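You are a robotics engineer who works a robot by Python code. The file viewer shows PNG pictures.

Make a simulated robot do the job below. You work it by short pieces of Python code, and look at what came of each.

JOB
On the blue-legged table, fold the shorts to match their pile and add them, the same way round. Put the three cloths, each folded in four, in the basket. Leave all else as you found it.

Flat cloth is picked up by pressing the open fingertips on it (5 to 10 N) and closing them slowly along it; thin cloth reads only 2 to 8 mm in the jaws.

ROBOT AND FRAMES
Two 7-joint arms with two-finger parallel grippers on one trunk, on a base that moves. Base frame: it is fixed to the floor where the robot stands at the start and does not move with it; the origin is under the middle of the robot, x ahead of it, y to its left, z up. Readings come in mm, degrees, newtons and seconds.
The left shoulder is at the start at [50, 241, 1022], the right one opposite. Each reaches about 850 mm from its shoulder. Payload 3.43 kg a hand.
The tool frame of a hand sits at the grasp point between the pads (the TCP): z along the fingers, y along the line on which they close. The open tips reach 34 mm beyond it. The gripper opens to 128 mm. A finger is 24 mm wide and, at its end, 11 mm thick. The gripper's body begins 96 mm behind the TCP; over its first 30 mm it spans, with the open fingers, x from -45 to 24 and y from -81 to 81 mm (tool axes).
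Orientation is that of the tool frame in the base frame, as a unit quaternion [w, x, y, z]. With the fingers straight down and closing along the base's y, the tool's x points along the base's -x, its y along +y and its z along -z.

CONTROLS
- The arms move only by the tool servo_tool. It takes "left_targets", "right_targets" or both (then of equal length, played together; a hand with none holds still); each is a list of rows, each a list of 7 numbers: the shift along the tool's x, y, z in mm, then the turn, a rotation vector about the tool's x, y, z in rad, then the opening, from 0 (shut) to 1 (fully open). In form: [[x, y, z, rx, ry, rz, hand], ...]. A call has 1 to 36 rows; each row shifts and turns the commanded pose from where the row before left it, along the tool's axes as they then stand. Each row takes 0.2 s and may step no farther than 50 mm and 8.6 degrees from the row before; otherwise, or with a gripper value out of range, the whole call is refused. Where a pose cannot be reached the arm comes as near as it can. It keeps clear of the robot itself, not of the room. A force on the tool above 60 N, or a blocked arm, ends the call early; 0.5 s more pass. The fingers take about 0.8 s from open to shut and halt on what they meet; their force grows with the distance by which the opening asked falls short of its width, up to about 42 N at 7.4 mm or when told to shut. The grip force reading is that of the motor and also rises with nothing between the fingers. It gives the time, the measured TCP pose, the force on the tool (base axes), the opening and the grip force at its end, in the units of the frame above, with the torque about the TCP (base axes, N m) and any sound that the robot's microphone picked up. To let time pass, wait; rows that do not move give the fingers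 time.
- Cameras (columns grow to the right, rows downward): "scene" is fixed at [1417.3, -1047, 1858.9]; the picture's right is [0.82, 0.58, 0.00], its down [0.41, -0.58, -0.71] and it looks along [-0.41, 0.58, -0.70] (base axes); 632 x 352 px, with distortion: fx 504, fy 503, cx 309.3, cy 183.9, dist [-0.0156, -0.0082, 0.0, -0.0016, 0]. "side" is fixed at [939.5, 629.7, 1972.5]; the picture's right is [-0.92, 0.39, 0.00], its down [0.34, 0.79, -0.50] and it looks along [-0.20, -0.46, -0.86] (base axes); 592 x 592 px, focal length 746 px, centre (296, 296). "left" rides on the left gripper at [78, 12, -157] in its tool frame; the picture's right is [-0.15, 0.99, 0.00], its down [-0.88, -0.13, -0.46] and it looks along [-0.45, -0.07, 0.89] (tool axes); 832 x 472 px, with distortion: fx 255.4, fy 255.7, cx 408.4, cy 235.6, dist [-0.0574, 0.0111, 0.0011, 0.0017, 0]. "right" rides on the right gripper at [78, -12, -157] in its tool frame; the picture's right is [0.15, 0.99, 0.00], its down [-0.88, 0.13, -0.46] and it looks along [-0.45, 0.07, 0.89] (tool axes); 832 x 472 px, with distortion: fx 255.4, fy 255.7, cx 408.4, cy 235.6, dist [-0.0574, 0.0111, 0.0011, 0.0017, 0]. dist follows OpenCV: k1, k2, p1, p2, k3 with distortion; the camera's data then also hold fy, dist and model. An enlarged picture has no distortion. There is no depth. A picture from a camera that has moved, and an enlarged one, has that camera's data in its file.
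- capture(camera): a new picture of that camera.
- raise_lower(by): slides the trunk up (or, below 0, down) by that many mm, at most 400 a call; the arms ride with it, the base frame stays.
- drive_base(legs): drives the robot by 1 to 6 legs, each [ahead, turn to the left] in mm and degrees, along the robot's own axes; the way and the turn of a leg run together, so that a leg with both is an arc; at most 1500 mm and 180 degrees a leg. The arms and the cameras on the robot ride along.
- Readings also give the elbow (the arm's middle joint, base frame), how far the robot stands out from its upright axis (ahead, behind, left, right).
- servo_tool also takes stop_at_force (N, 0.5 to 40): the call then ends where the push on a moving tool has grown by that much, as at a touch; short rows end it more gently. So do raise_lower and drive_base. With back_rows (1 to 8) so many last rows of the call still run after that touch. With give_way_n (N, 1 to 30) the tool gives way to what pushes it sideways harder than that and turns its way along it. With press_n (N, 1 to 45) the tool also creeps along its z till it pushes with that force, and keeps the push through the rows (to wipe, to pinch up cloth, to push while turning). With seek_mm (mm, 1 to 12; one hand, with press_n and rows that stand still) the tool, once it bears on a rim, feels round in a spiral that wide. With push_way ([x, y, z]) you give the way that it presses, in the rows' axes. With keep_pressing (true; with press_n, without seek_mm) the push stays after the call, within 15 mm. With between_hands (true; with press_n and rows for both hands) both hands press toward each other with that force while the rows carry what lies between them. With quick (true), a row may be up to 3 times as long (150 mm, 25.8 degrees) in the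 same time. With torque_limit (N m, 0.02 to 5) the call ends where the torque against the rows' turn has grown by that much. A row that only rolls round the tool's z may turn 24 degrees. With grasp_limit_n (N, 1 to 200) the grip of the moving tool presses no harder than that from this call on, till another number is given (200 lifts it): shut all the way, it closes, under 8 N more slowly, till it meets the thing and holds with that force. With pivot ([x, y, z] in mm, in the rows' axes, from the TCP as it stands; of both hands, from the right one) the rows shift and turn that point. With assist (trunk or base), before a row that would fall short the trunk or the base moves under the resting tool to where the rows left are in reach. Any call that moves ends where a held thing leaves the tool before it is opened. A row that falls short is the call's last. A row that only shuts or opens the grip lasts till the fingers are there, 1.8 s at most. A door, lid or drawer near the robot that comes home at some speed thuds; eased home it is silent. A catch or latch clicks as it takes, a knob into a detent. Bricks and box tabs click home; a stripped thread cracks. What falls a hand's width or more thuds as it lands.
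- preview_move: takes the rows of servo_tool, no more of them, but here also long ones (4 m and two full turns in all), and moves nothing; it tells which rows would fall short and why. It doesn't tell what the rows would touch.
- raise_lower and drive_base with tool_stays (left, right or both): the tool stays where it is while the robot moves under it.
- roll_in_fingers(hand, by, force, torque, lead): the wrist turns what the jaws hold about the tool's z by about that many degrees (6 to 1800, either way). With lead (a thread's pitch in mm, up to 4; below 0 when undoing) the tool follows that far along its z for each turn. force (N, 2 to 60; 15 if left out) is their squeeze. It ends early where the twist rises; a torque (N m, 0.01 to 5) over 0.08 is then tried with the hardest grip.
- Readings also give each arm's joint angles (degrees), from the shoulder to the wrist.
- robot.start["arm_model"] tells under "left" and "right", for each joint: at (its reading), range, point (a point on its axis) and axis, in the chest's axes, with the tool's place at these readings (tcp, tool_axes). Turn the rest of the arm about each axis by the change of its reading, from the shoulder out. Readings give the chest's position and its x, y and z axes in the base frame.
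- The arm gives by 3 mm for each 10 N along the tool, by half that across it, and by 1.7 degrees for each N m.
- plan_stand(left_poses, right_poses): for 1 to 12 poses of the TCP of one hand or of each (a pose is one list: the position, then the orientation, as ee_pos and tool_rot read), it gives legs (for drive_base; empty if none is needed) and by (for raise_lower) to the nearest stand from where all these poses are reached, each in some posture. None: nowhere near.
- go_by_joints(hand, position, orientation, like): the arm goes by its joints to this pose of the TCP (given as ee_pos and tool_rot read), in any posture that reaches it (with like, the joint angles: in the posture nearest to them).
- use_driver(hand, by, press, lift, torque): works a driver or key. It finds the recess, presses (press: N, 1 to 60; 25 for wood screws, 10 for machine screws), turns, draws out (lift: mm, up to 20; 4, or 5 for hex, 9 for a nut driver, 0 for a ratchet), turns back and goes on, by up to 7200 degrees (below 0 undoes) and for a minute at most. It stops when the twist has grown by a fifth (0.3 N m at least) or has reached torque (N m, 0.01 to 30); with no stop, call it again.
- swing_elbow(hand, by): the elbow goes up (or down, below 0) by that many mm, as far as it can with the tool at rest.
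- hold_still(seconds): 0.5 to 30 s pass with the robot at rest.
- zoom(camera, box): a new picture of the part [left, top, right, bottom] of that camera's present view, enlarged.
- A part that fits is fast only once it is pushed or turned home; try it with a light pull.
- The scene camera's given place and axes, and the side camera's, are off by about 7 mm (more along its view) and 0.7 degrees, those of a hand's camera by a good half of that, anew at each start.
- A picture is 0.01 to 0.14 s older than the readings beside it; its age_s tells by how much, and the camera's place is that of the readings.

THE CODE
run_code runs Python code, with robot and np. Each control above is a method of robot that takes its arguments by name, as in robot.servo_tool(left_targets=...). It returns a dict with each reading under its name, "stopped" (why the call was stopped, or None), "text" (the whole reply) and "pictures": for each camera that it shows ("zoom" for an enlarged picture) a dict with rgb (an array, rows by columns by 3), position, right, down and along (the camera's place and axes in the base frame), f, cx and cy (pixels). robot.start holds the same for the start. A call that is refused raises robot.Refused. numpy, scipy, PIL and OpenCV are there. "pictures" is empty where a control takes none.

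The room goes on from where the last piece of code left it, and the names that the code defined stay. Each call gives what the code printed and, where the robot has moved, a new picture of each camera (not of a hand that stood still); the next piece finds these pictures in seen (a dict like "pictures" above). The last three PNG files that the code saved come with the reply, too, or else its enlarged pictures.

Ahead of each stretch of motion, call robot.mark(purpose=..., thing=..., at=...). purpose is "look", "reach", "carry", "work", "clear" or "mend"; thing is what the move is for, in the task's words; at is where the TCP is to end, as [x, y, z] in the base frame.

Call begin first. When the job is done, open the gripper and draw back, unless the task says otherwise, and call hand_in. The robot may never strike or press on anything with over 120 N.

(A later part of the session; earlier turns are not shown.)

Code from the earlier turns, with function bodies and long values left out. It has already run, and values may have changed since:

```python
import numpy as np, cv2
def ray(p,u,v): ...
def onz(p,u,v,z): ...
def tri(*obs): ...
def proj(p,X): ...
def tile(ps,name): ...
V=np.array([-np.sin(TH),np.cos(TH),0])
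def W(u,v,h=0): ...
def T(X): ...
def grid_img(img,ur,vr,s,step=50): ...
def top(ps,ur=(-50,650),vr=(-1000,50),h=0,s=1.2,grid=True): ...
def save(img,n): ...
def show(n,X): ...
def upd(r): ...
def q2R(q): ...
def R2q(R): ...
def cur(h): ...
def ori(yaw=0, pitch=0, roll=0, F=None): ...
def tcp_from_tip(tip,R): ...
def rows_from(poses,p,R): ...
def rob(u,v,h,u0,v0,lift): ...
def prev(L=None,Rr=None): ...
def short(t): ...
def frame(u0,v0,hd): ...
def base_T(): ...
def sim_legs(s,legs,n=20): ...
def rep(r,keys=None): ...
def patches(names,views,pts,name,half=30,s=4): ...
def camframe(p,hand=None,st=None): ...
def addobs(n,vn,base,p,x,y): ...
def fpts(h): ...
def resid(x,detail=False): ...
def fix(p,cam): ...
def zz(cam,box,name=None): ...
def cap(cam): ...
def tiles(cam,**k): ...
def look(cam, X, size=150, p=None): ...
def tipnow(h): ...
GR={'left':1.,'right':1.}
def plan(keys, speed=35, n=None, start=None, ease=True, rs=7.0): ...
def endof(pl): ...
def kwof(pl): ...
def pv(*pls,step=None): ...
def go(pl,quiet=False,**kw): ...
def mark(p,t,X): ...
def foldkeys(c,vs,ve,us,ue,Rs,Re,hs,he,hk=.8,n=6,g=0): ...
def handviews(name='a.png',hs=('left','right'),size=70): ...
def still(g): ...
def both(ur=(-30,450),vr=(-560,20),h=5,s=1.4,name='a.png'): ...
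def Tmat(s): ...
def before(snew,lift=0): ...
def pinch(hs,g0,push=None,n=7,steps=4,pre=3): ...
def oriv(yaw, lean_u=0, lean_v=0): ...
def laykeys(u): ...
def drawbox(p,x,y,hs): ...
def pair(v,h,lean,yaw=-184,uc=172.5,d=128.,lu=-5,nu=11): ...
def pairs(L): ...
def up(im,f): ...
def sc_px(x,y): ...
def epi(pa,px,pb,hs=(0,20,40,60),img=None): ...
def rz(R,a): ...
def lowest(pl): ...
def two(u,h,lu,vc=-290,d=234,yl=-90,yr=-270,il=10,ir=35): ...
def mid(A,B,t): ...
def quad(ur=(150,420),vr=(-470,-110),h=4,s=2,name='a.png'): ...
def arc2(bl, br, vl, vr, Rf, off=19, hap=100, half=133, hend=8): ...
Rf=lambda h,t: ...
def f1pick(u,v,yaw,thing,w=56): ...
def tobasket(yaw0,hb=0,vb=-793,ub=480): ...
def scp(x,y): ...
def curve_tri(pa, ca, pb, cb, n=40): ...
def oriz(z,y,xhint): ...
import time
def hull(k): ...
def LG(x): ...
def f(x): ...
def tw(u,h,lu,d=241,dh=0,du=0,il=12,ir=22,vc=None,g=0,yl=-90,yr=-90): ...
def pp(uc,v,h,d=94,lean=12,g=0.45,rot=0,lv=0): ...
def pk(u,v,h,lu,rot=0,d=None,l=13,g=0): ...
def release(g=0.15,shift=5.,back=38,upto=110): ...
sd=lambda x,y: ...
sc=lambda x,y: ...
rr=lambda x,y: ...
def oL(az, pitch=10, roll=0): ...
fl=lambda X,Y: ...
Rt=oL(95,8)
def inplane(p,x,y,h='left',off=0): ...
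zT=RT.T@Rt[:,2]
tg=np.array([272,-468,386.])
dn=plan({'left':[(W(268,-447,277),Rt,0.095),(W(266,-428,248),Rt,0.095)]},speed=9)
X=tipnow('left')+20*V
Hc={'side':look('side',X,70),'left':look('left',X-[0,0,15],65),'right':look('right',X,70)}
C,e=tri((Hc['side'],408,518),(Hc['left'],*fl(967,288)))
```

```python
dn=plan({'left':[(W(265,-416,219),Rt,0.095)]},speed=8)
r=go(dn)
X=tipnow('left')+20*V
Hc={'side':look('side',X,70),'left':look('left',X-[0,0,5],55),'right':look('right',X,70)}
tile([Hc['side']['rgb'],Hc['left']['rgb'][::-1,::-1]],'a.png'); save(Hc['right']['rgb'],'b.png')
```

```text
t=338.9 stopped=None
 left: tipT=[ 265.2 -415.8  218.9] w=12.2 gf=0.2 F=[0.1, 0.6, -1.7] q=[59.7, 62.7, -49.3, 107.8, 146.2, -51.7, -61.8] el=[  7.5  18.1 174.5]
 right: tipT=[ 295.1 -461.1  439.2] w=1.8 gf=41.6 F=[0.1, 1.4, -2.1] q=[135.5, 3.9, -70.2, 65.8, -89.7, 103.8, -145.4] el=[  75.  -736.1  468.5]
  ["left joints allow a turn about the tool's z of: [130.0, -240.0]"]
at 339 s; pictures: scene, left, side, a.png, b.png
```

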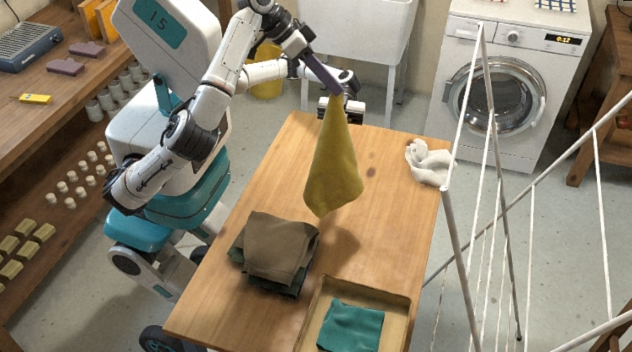

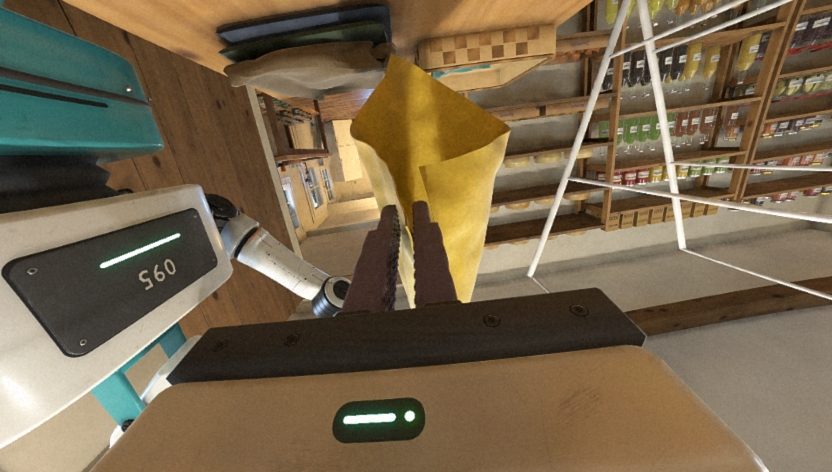

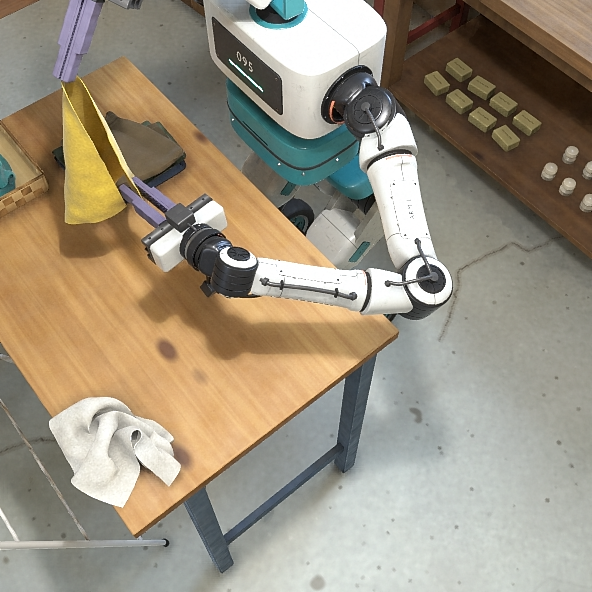

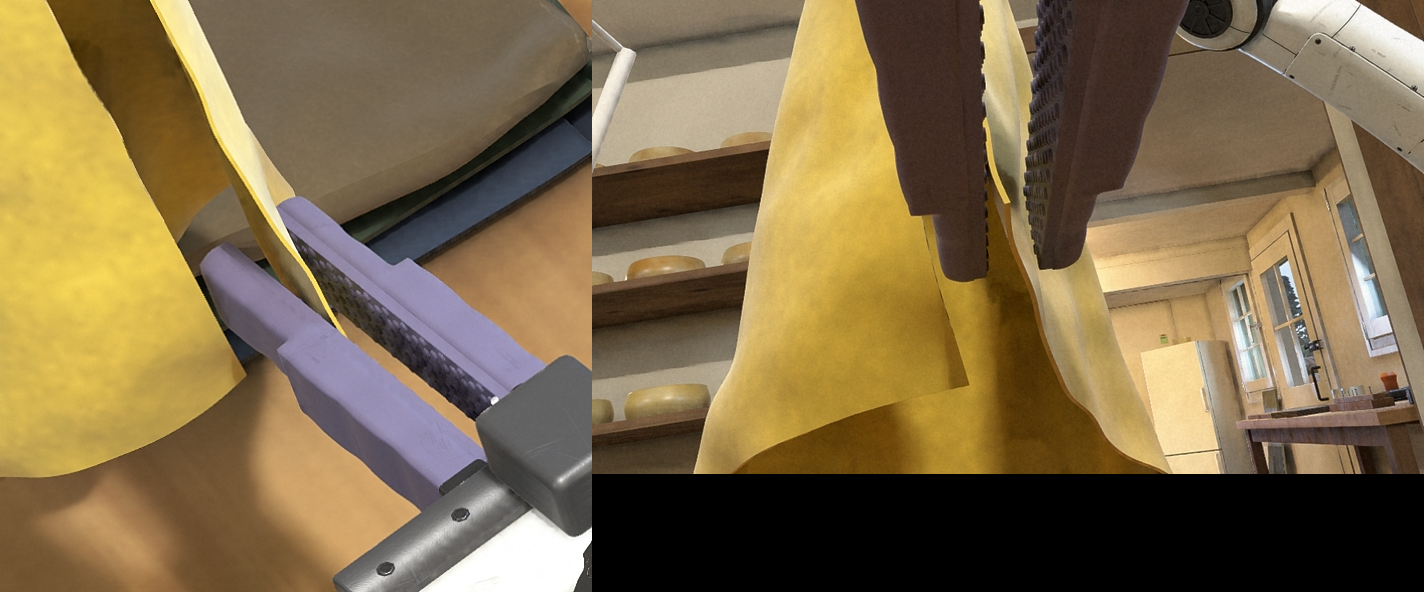

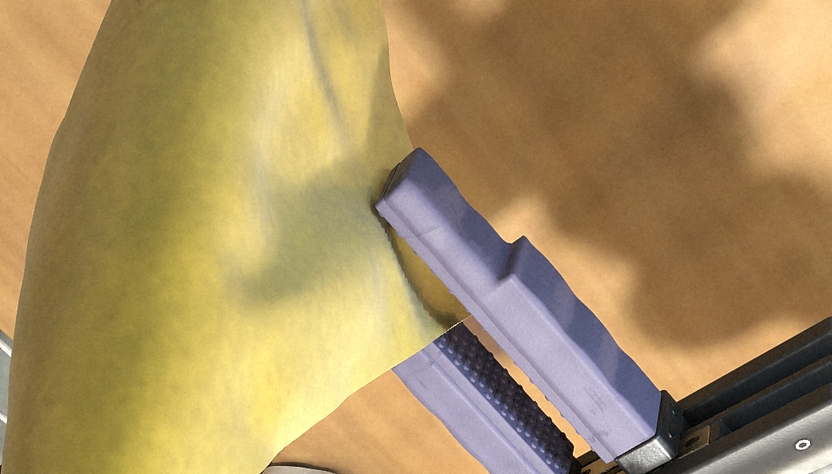

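```python
c=fl(1006,204)
def showtool(X,h='left'): return T(X),np.round(cur(h)[1].T@(X-tipnow(h)),1)
for (pb,cb) in((Hc['right'],[(400,364),(440,337),(470,317),(540,270)]),(Hc['side'],[(310,272),(330,310),(345,337),(375,390)])):
    curve_tri(Hc['left'],[c,fl(995,165),fl(988,125)],pb,cb)
print(T(tipnow('left')))
```

```text
(417, 269) [ 263.4 -356.7  209.2] [0.1, 0.1]
(428, 308) [ 264.4 -362.1  219.1] [0.0, 0.0]
(435, 348) [ 264.7 -368.   230.3] [0.0, 0.0]
(417, 269) [ 263.5 -365.4  211.8] [0.0, 0.0]
(428, 308) [ 264.4 -367.9  221.1] [0.0, 0.0]
(435, 348) [ 264.7 -376.2  233.6] [0.0, 0.0]
[ 265.2 -415.8  218.9]
at 339 s; pictures: none, as the robot has not moved
```

```python
Rt3=oL(95,16)
dn=plan({'left':[(W(264,-401,222),mid(Rt,Rt3,.6),0.095),(W(263.5,-392,218),Rt3,0.095)]},speed=6)
r=go(dn)
X=tipnow('left')+20*V
Hc={'side':look('side',X,70),'left':look('left',X-[0,0,5],55),'right':look('right',X,70)}
tile([Hc['side']['rgb'],Hc['left']['rgb'][::-1,::-1]],'a.png'); save(Hc['right']['rgb'],'b.png')
```

```text
t=340.8 stopped=None
 left: tipT=[ 263.7 -391.6  217.9] w=12.2 gf=0.0 F=[-0.7, 0.5, 0.2] q=[65.8, 65.2, -50.6, 106.7, 141.2, -58.2, -54.5] el=[  3.1  24.6 194.5]
 right: tipT=[ 295.  -461.1  439.2] w=1.8 gf=42.2 F=[-0.1, 1.5, -2.4] q=[135.5, 3.9, -70.2, 65.8, -89.7, 103.8, -145.4] el=[  75.  -736.1  468.5]
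  ["left joints allow a turn about the tool's z of: [140.0, -240.0]"]
at 341 s; pictures: scene, left, side, a.png, b.png
```

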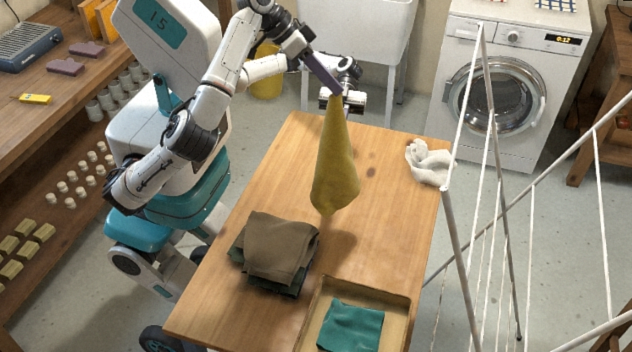

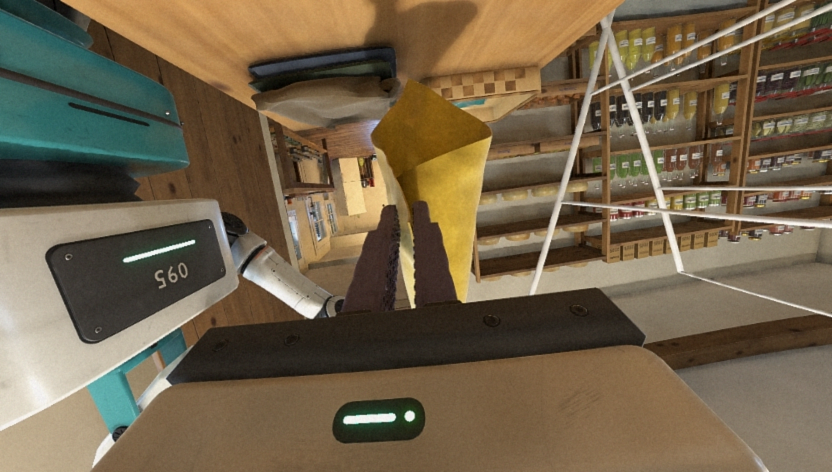

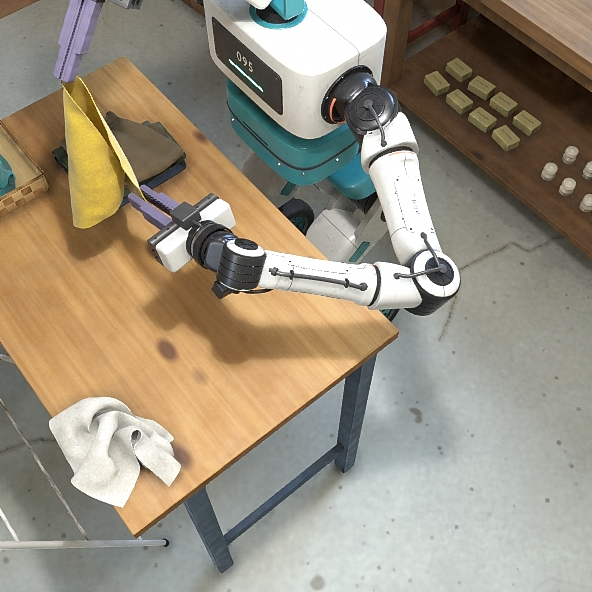

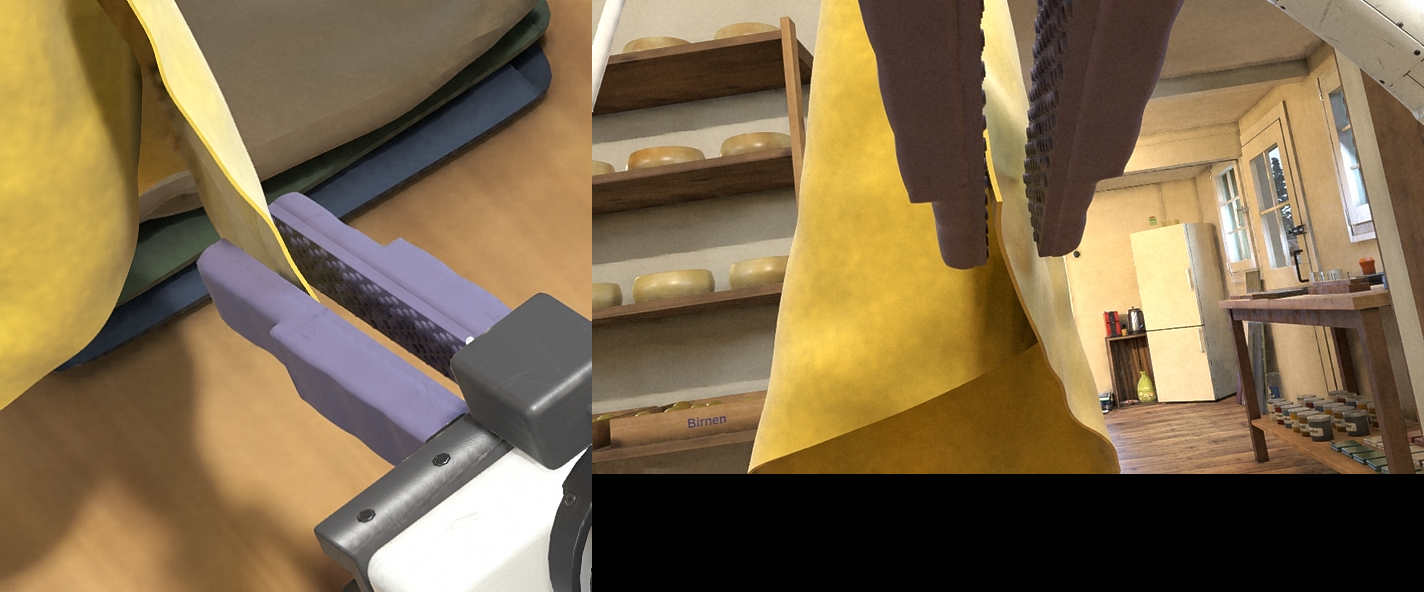

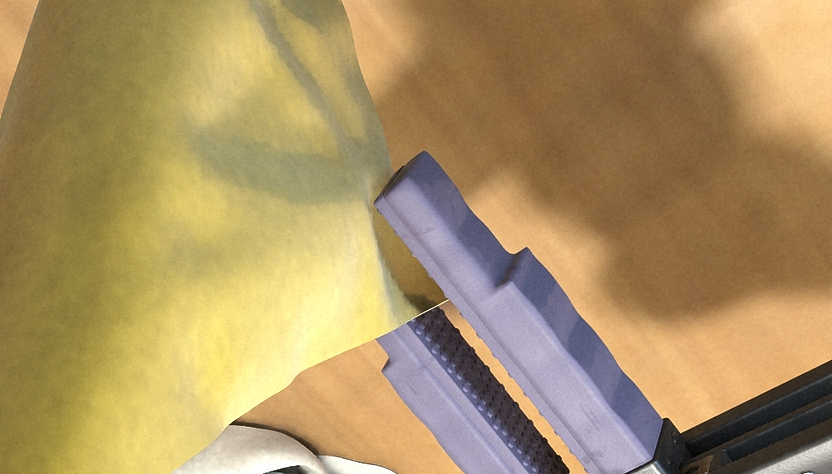

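```python
c=fl(999,202)
for (pb,cb) in((Hc['right'],[(380,336),(420,313),(448,299),(520,258)]),(Hc['side'],[(280,240),(300,275),(320,302),(350,345)])):
    curve_tri(Hc['left'],[c,fl(992,170)],pb,cb)
dn=plan({'left':[(W(262.5,-382,214.5),Rt3,0.095)]},speed=5)
r=go(dn)
X=tipnow('left')+15*V
Hc={'side':look('side',X,70),'left':look('left',X-[0,0,5],55),'right':look('right',X,70)}
tile([Hc['side']['rgb'],Hc['left']['rgb'][::-1,::-1]],'a.png'); save(Hc['right']['rgb'],'b.png')
```

```text
(424, 271) [ 263.  -346.2  216.9] [0.1, 0.1]
(431, 303) [ 263.5 -351.1  224.5] [0.0, 0.0]
(424, 271) [ 262.3 -349.5  217.5] [0.8, 0.8]
(431, 303) [ 263.3 -345.3  223.5] [0.1, 0.1]
t=345.6 stopped=None
 left: tipT=[ 262.6 -382.3  214.7] w=12.2 gf=0.0 F=[-0.9, 0.7, -0.9] q=[65.2, 65.9, -50.0, 105.7, 142.0, -60.2, -55.8] el=[ -0.7  25.8 194.5]
 right: tipT=[ 295.1 -461.1  439.2] w=1.8 gf=42.2 F=[-0.2, 1.5, -2.4] q=[135.5, 3.9, -70.2, 65.8, -89.7, 103.8, -145.4] el=[  75.  -736.1  468.5]
  ["left joints allow a turn about the tool's z of: [130.0, -240.0]"]
at 346 s; pictures: scene, left, side, a.png, b.png
```

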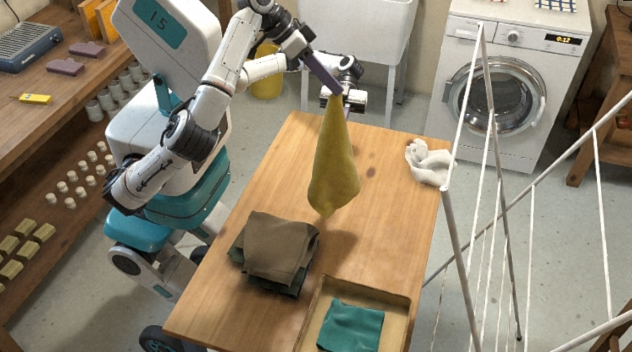

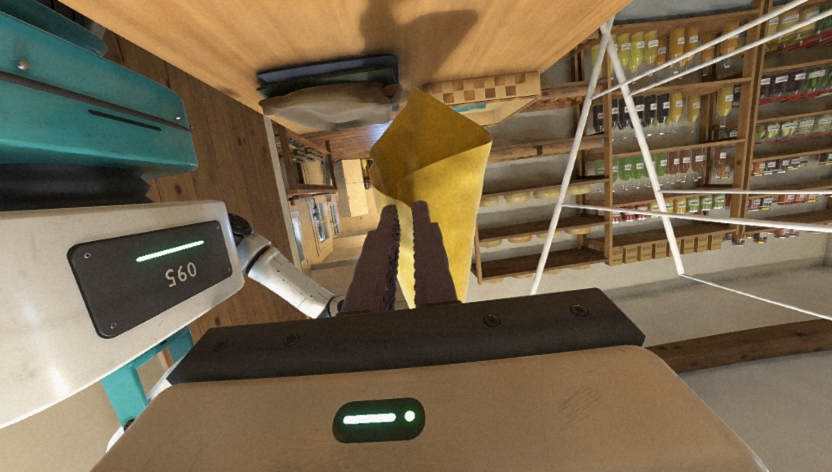

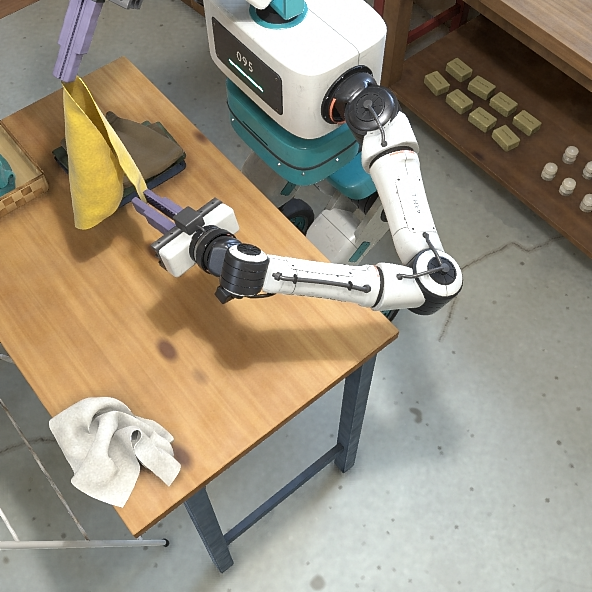

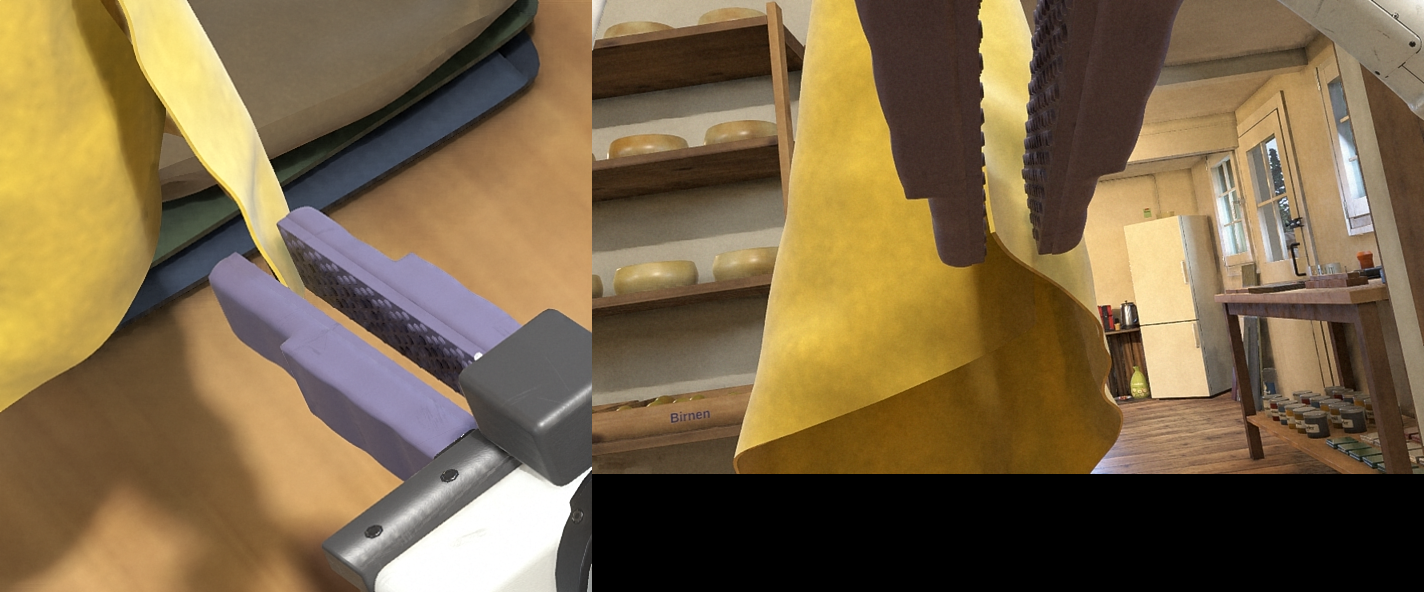

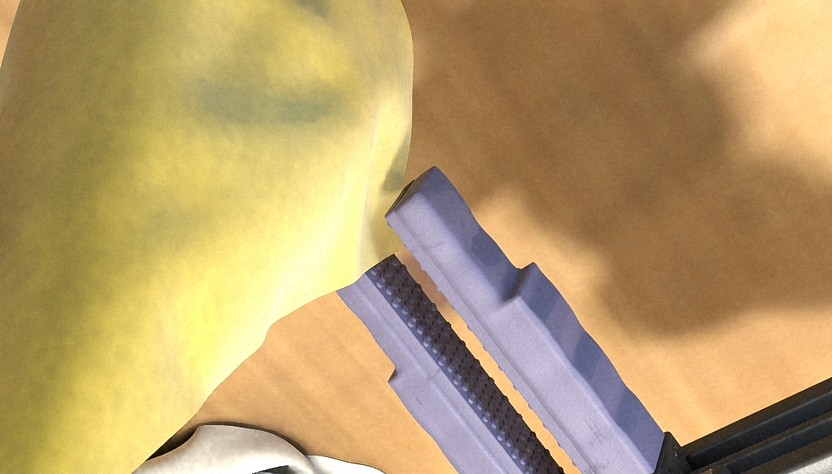

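```python
r=rep(robot.servo_tool(left_targets=[[0,0,3,0,0,0,0.03],[1.5,0,2,0,0,0,0],still(0),still(0)])); GR['left']=0
X=tipnow('left')+5*V
Hc={'side':look('side',X,70),'left':look('left',X-[0,0,5],45),'right':look('right',X,70)}
tile([Hc['side']['rgb'],Hc['left']['rgb'][::-1,::-1]],'a.png'); save(Hc['right']['rgb'],'b.png')
```

```text
t=349.9 stopped=None
 left: tipT=[ 263.5 -386.6  211.8] w=0.0 gf=31.1 F=[-1.2, 1.1, -1.2] q=[66.7, 65.9, -52.4, 106.0, 142.6, -58.9, -56.5] el=[  0.5  26.4 196.5]
 right: tipT=[ 295.  -461.2  439.2] w=1.8 gf=41.9 F=[0.2, 1.5, -2.3] q=[135.6, 3.8, -70.1, 65.6, -89.7, 103.8, -145.5] el=[  74.3 -734.9  467.5]
at 350 s; pictures: scene, left, side, a.png, b.png
```

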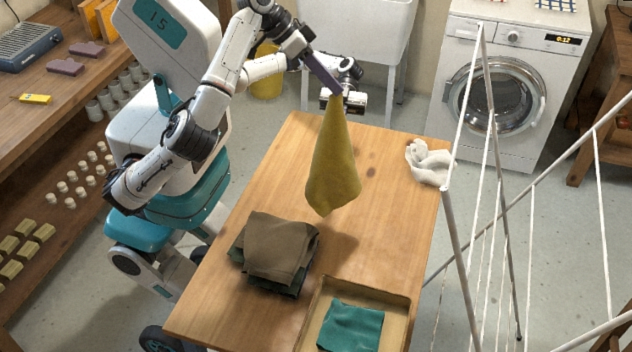

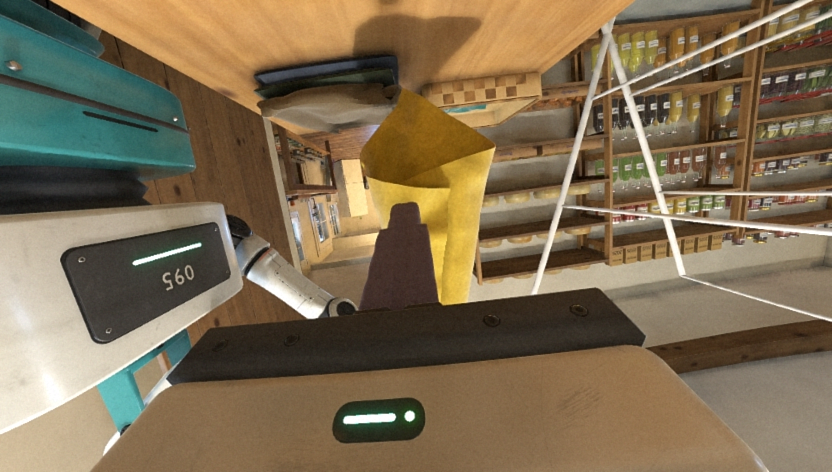

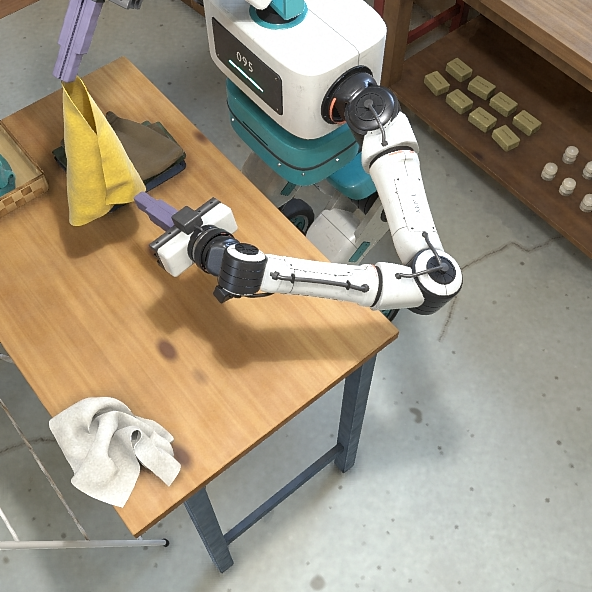

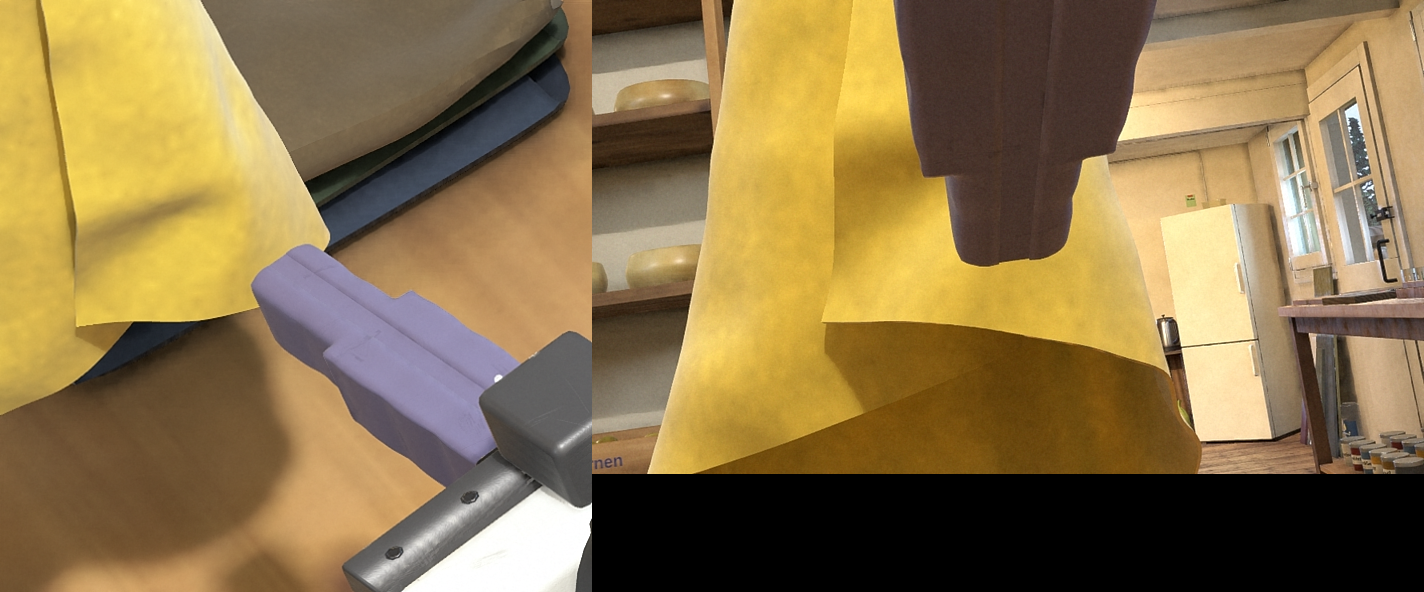

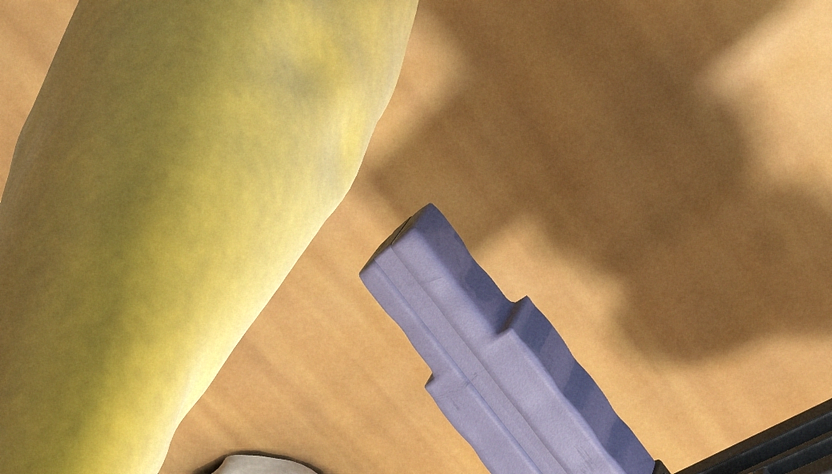

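```python
mv=plan({'left':[(W(262,-385,290),mid(Rt3,Rt,.6),0.095),(W(*(tg-50*zT)),Rt,0.095)]},speed=30)
mark('mend','yellow cloth',tcp_from_tip(W(263.5,-392,218),Rt3))
r=go(mv)
Xa=W(285,-455,380)
HA={c:look(c,Xa,70) for c in('side','left')}
tile([HA['side']['rgb'],HA['left']['rgb'][::-1,::-1]],'a.png')
```

```text
t=352.5 stopped=None
 left: tipT=[ 267.6 -418.5  393.7] w=11.9 gf=0.2 F=[-0.7, 0.7, -1.3] q=[87.0, 54.6, -49.2, 96.7, 142.7, -60.7, -37.0] el=[ 58.3  -7.4 245.5]
 right: tipT=[ 295.1 -461.   439.3] w=1.8 gf=41.9 F=[0.2, 1.8, -2.4] q=[135.5, 3.9, -70.2, 65.8, -89.7, 103.8, -145.4] el=[  75.  -736.1  468.5]
  ["left joints allow a turn about the tool's z of: [150.0, -220.0]"]
at 353 s; pictures: scene, left, side, a.png
```

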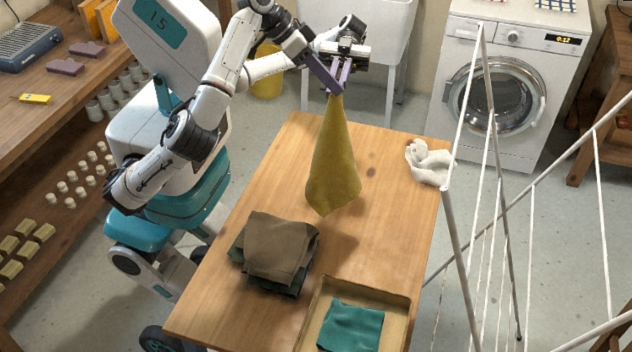

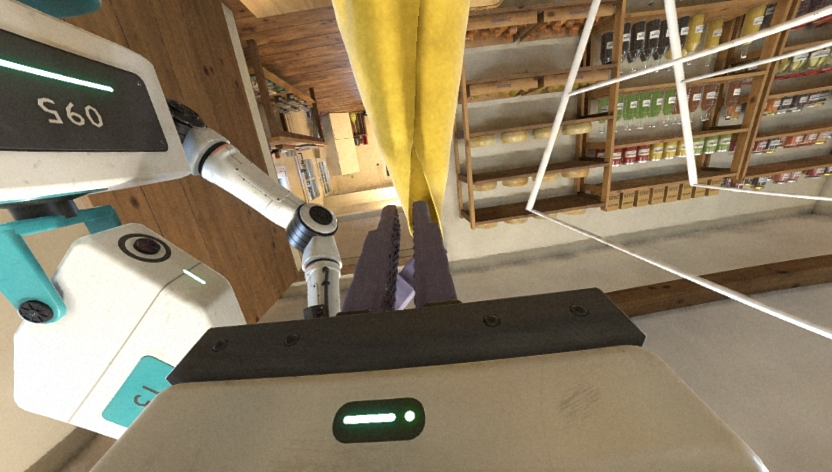

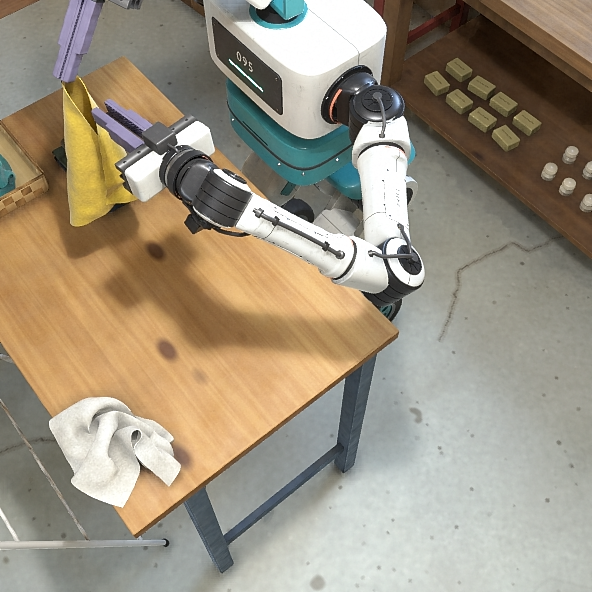

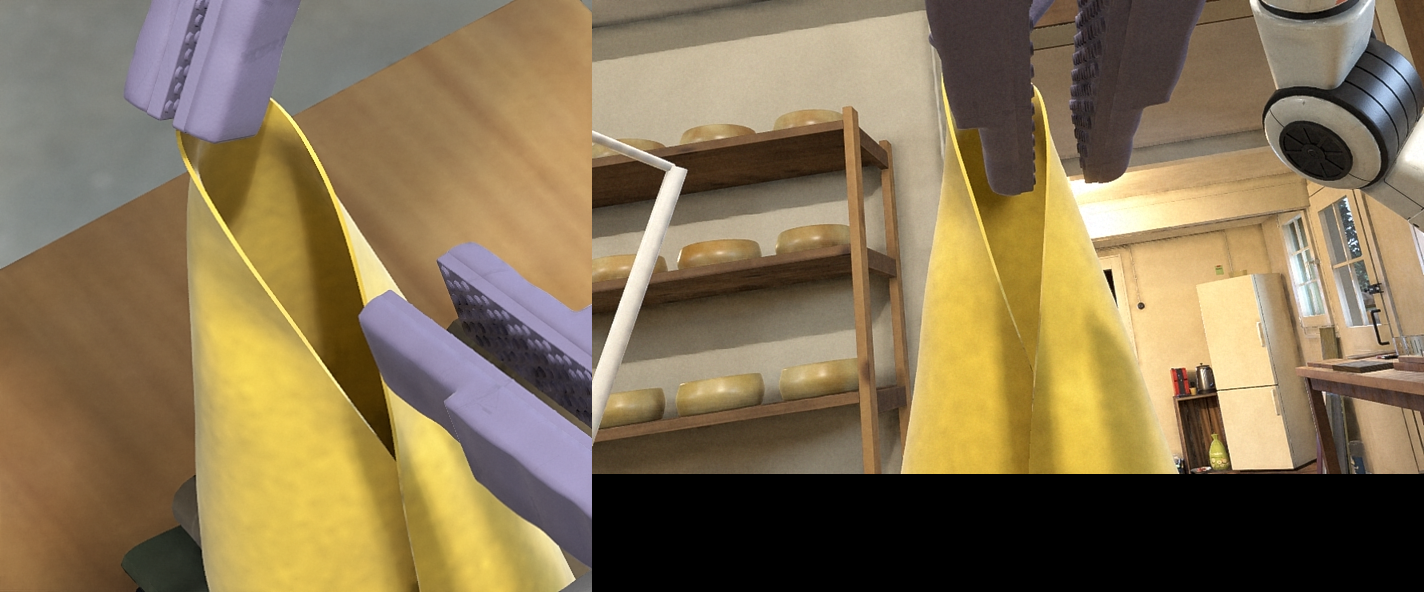

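```python
dn=plan({'left':[(W(*(tg-22*zT)),Rt,0.095),(W(272,-466,386),Rt,0.095),(W(271.5,-468,360),Rt,0.095),(W(270,-460,300),Rt,0.095),(W(266,-429,250),Rt,0.095),(W(265,-416,217),Rt,0.095)]},speed=10)
r=go(dn)
X=tipnow('left')+20*V
Hc={'side':look('side',X,70),'left':look('left',X-[0,0,5],55),'right':look('right',X,70)}
tile([Hc['side']['rgb'],Hc['left']['rgb'][::-1,::-1]],'a.png'); save(Hc['right']['rgb'],'b.png')
```

```text
t=358.0 stopped=None
 left: tipT=[ 265.4 -416.   216.4] w=11.9 gf=0.1 F=[-1.0, 1.2, -1.6] q=[58.8, 62.8, -49.0, 108.1, 146.4, -51.1, -62.2] el=[  5.5  18.7 172.5]
 right: tipT=[ 295.  -461.1  439.3] w=1.8 gf=42.2 F=[0.1, 1.7, -2.5] q=[135.6, 3.8, -70.1, 65.6, -89.7, 103.8, -145.5] el=[  74.3 -734.9  467.5]
  ["left joints allow a turn about the tool's z of: [130.0, -240.0]"]
at 358 s; pictures: scene, left, side, a.png, b.png
```

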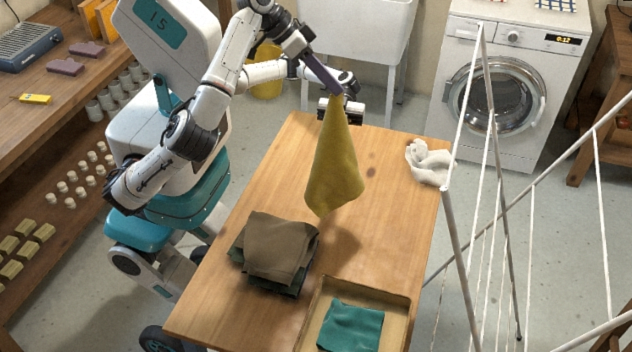

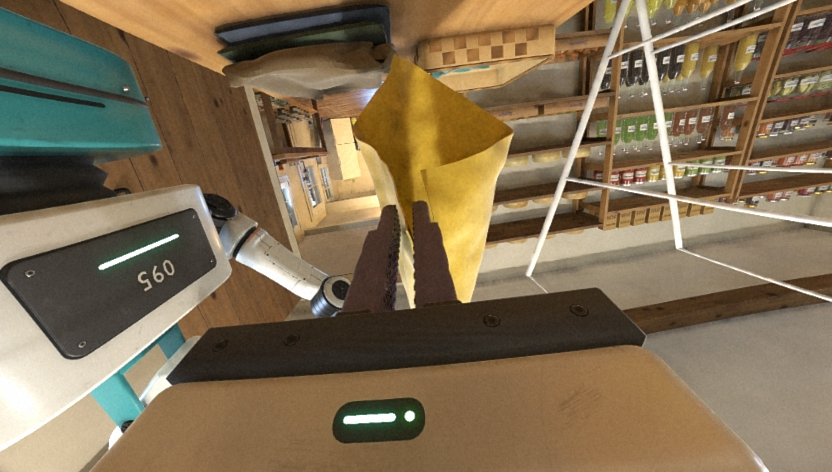

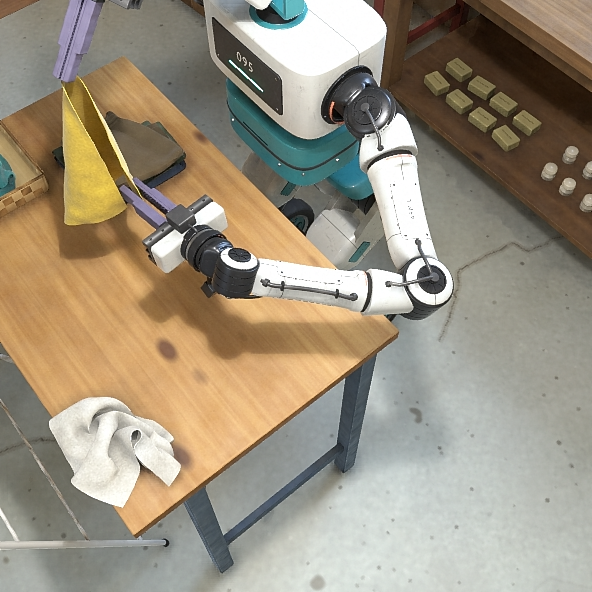

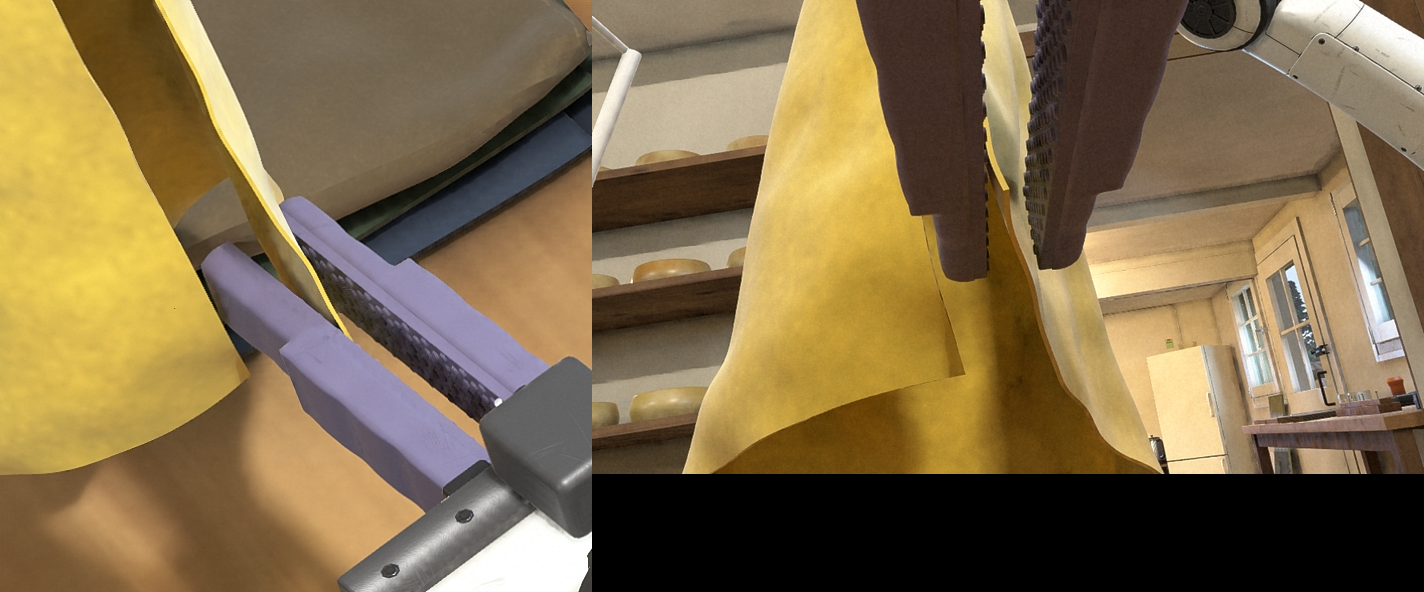

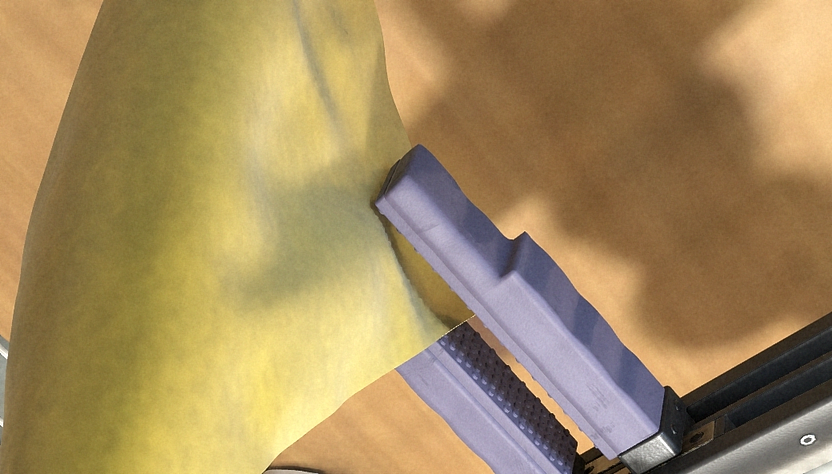

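```python
dn=plan({'left':[(W(264,-401,221),mid(Rt,Rt3,.6),0.095),(W(263.5,-390,217),Rt3,0.095)]},speed=6)
p,R,g=dn['left'][-1]; dn['left']+=[(p,R,0.095),(p,R,0),(p,R,0),(p,R,0)]
r=go(dn)
X=tipnow('left')+20*V
Hc={'side':look('side',X,70),'left':look('left',X-[0,0,5],55),'right':look('right',X,70)}
tile([Hc['side']['rgb'],Hc['left']['rgb'][::-1,::-1]],'a.png'); save(Hc['right']['rgb'],'b.png')
```

```text
t=361.2 stopped=None
 left: tipT=[ 263.8 -390.2  216.4] w=1.8 gf=42.2 F=[-1.2, 1.4, -0.2] q=[65.6, 65.1, -50.2, 106.5, 141.1, -58.7, -54.6] el=[  2.8  23.7 193.5]
 right: tipT=[ 295.1 -461.1  439.2] w=1.8 gf=41.9 F=[0.2, 1.7, -2.3] q=[135.6, 3.8, -70.1, 65.6, -89.7, 103.8, -145.5] el=[  74.3 -734.9  467.5]
  ["left joints allow a turn about the tool's z of: [130.0, -240.0]"]
at 362 s; pictures: scene, left, side, a.png, b.png
```

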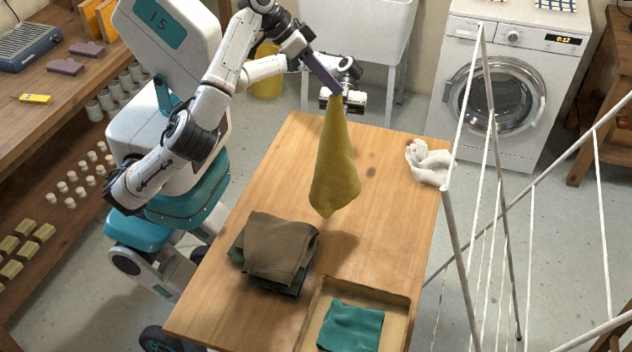

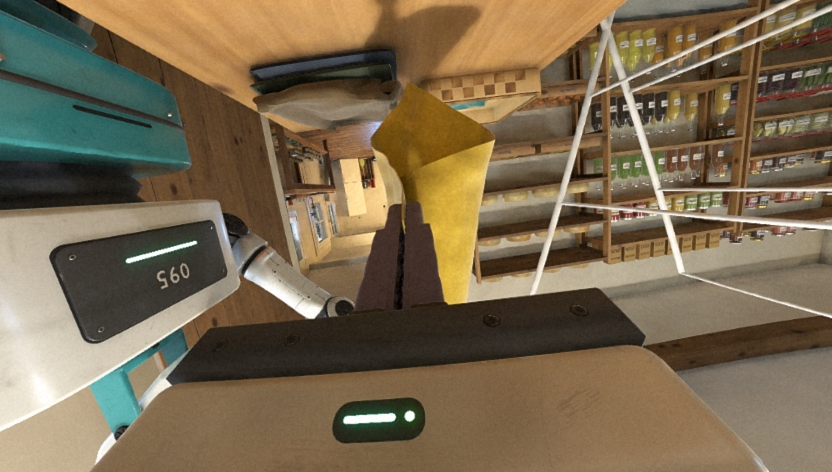

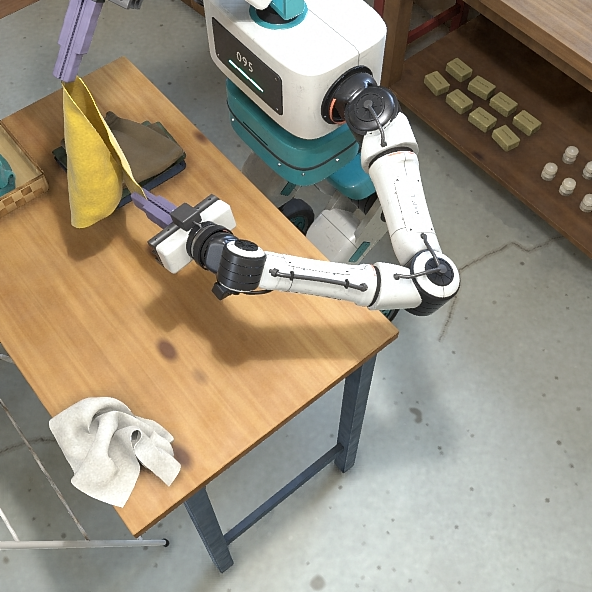

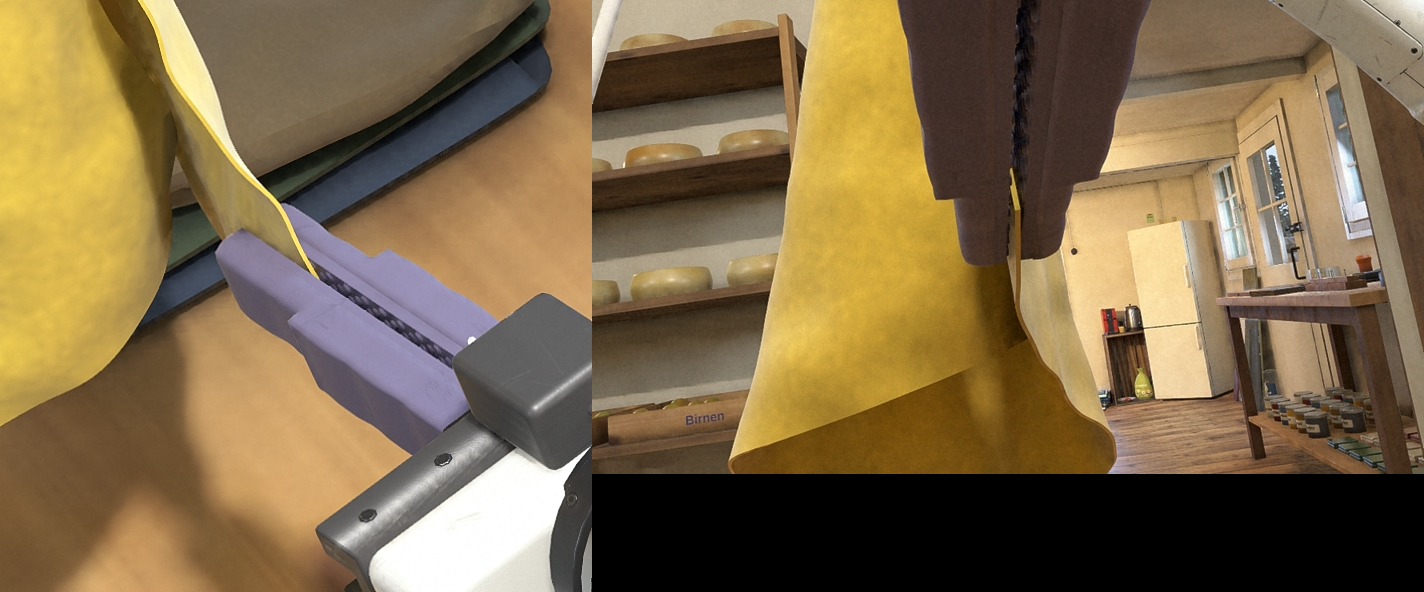

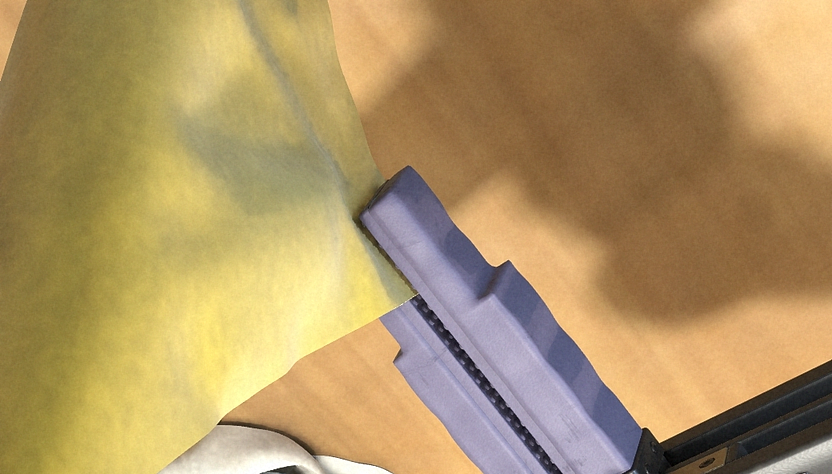

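```python
VC=-370
kY=dict(d=236,dh=-28,il=14,ir=4)
k=tw(190,290,0,**kY)
RL,RR=cur('left')[1],cur('right')[1]
sp=plan({'left':[(W(250,-355,235),mid(RL,k['left'][1],.33),0),(W(222,-305,255),mid(RL,k['left'][1],.7),0),k['left']],
         'right':[(W(270,-466,415),oriv(-15,28,12),0),(W(228,-478,360),oriv(-62,12,10),0),k['right']]},speed=22,rs=6)
print([round(np.linalg.norm(a[0]+34*a[1][:,2]-b[0]-34*b[1][:,2])) for a,b in zip(sp['left'],sp['right'])])
t=pv(sp); print(t)
if 'every row' in t:
    mark('work','yellow cloth',sp['left'][-1][0])
    r=go(sp)
    time.sleep(1.5)
    X=W(190,VC,160)
    HV={c:look(c,X,180) for c in('side','scene')}
    HV['left']=look('left',W(190,VC+130,40),110)
    HV['right']=look('right',W(190,VC-60,180),130)
    tile([HV['side']['rgb'],up(HV['scene']['rgb'],1.6)],'a.png')
    tile([HV['left']['rgb'],HV['right']['rgb']],'b.png')
```

```text
[235, 234, 231, 229, 226, 223, 220, 217, 214, 212, 209, 207, 204, 203, 201, 201, 201, 203, 205, 210, 217, 226, 234, 238]
[[24] rows->24] every row is in reach
t=369.8 stopped=None
 left: tipT=[ 190.4 -251.8  275.9] w=1.8 gf=42.0 F=[0.1, -0.5, -0.5] q=[122.2, 54.0, -76.0, 94.2, 126.1, -115.1, -33.0] el=[ 30.9 -11.8 351.5]
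 right: tipT=[ 190.5 -488.8  303.8] w=1.8 gf=42.3 F=[2.0, -0.6, -0.9] q=[134.6, 9.4, -88.7, 71.9, -47.7, 106.0, -19.7] el=[  81.3 -764.1  458.5]
  ["left joints allow a turn about the tool's z of: [140.0, -230.0]", "right joints allow a turn about the tool's z of: [220.0, -160.0]"]
at 370 s; pictures: scene, right, left, side, a.png, b.png
```

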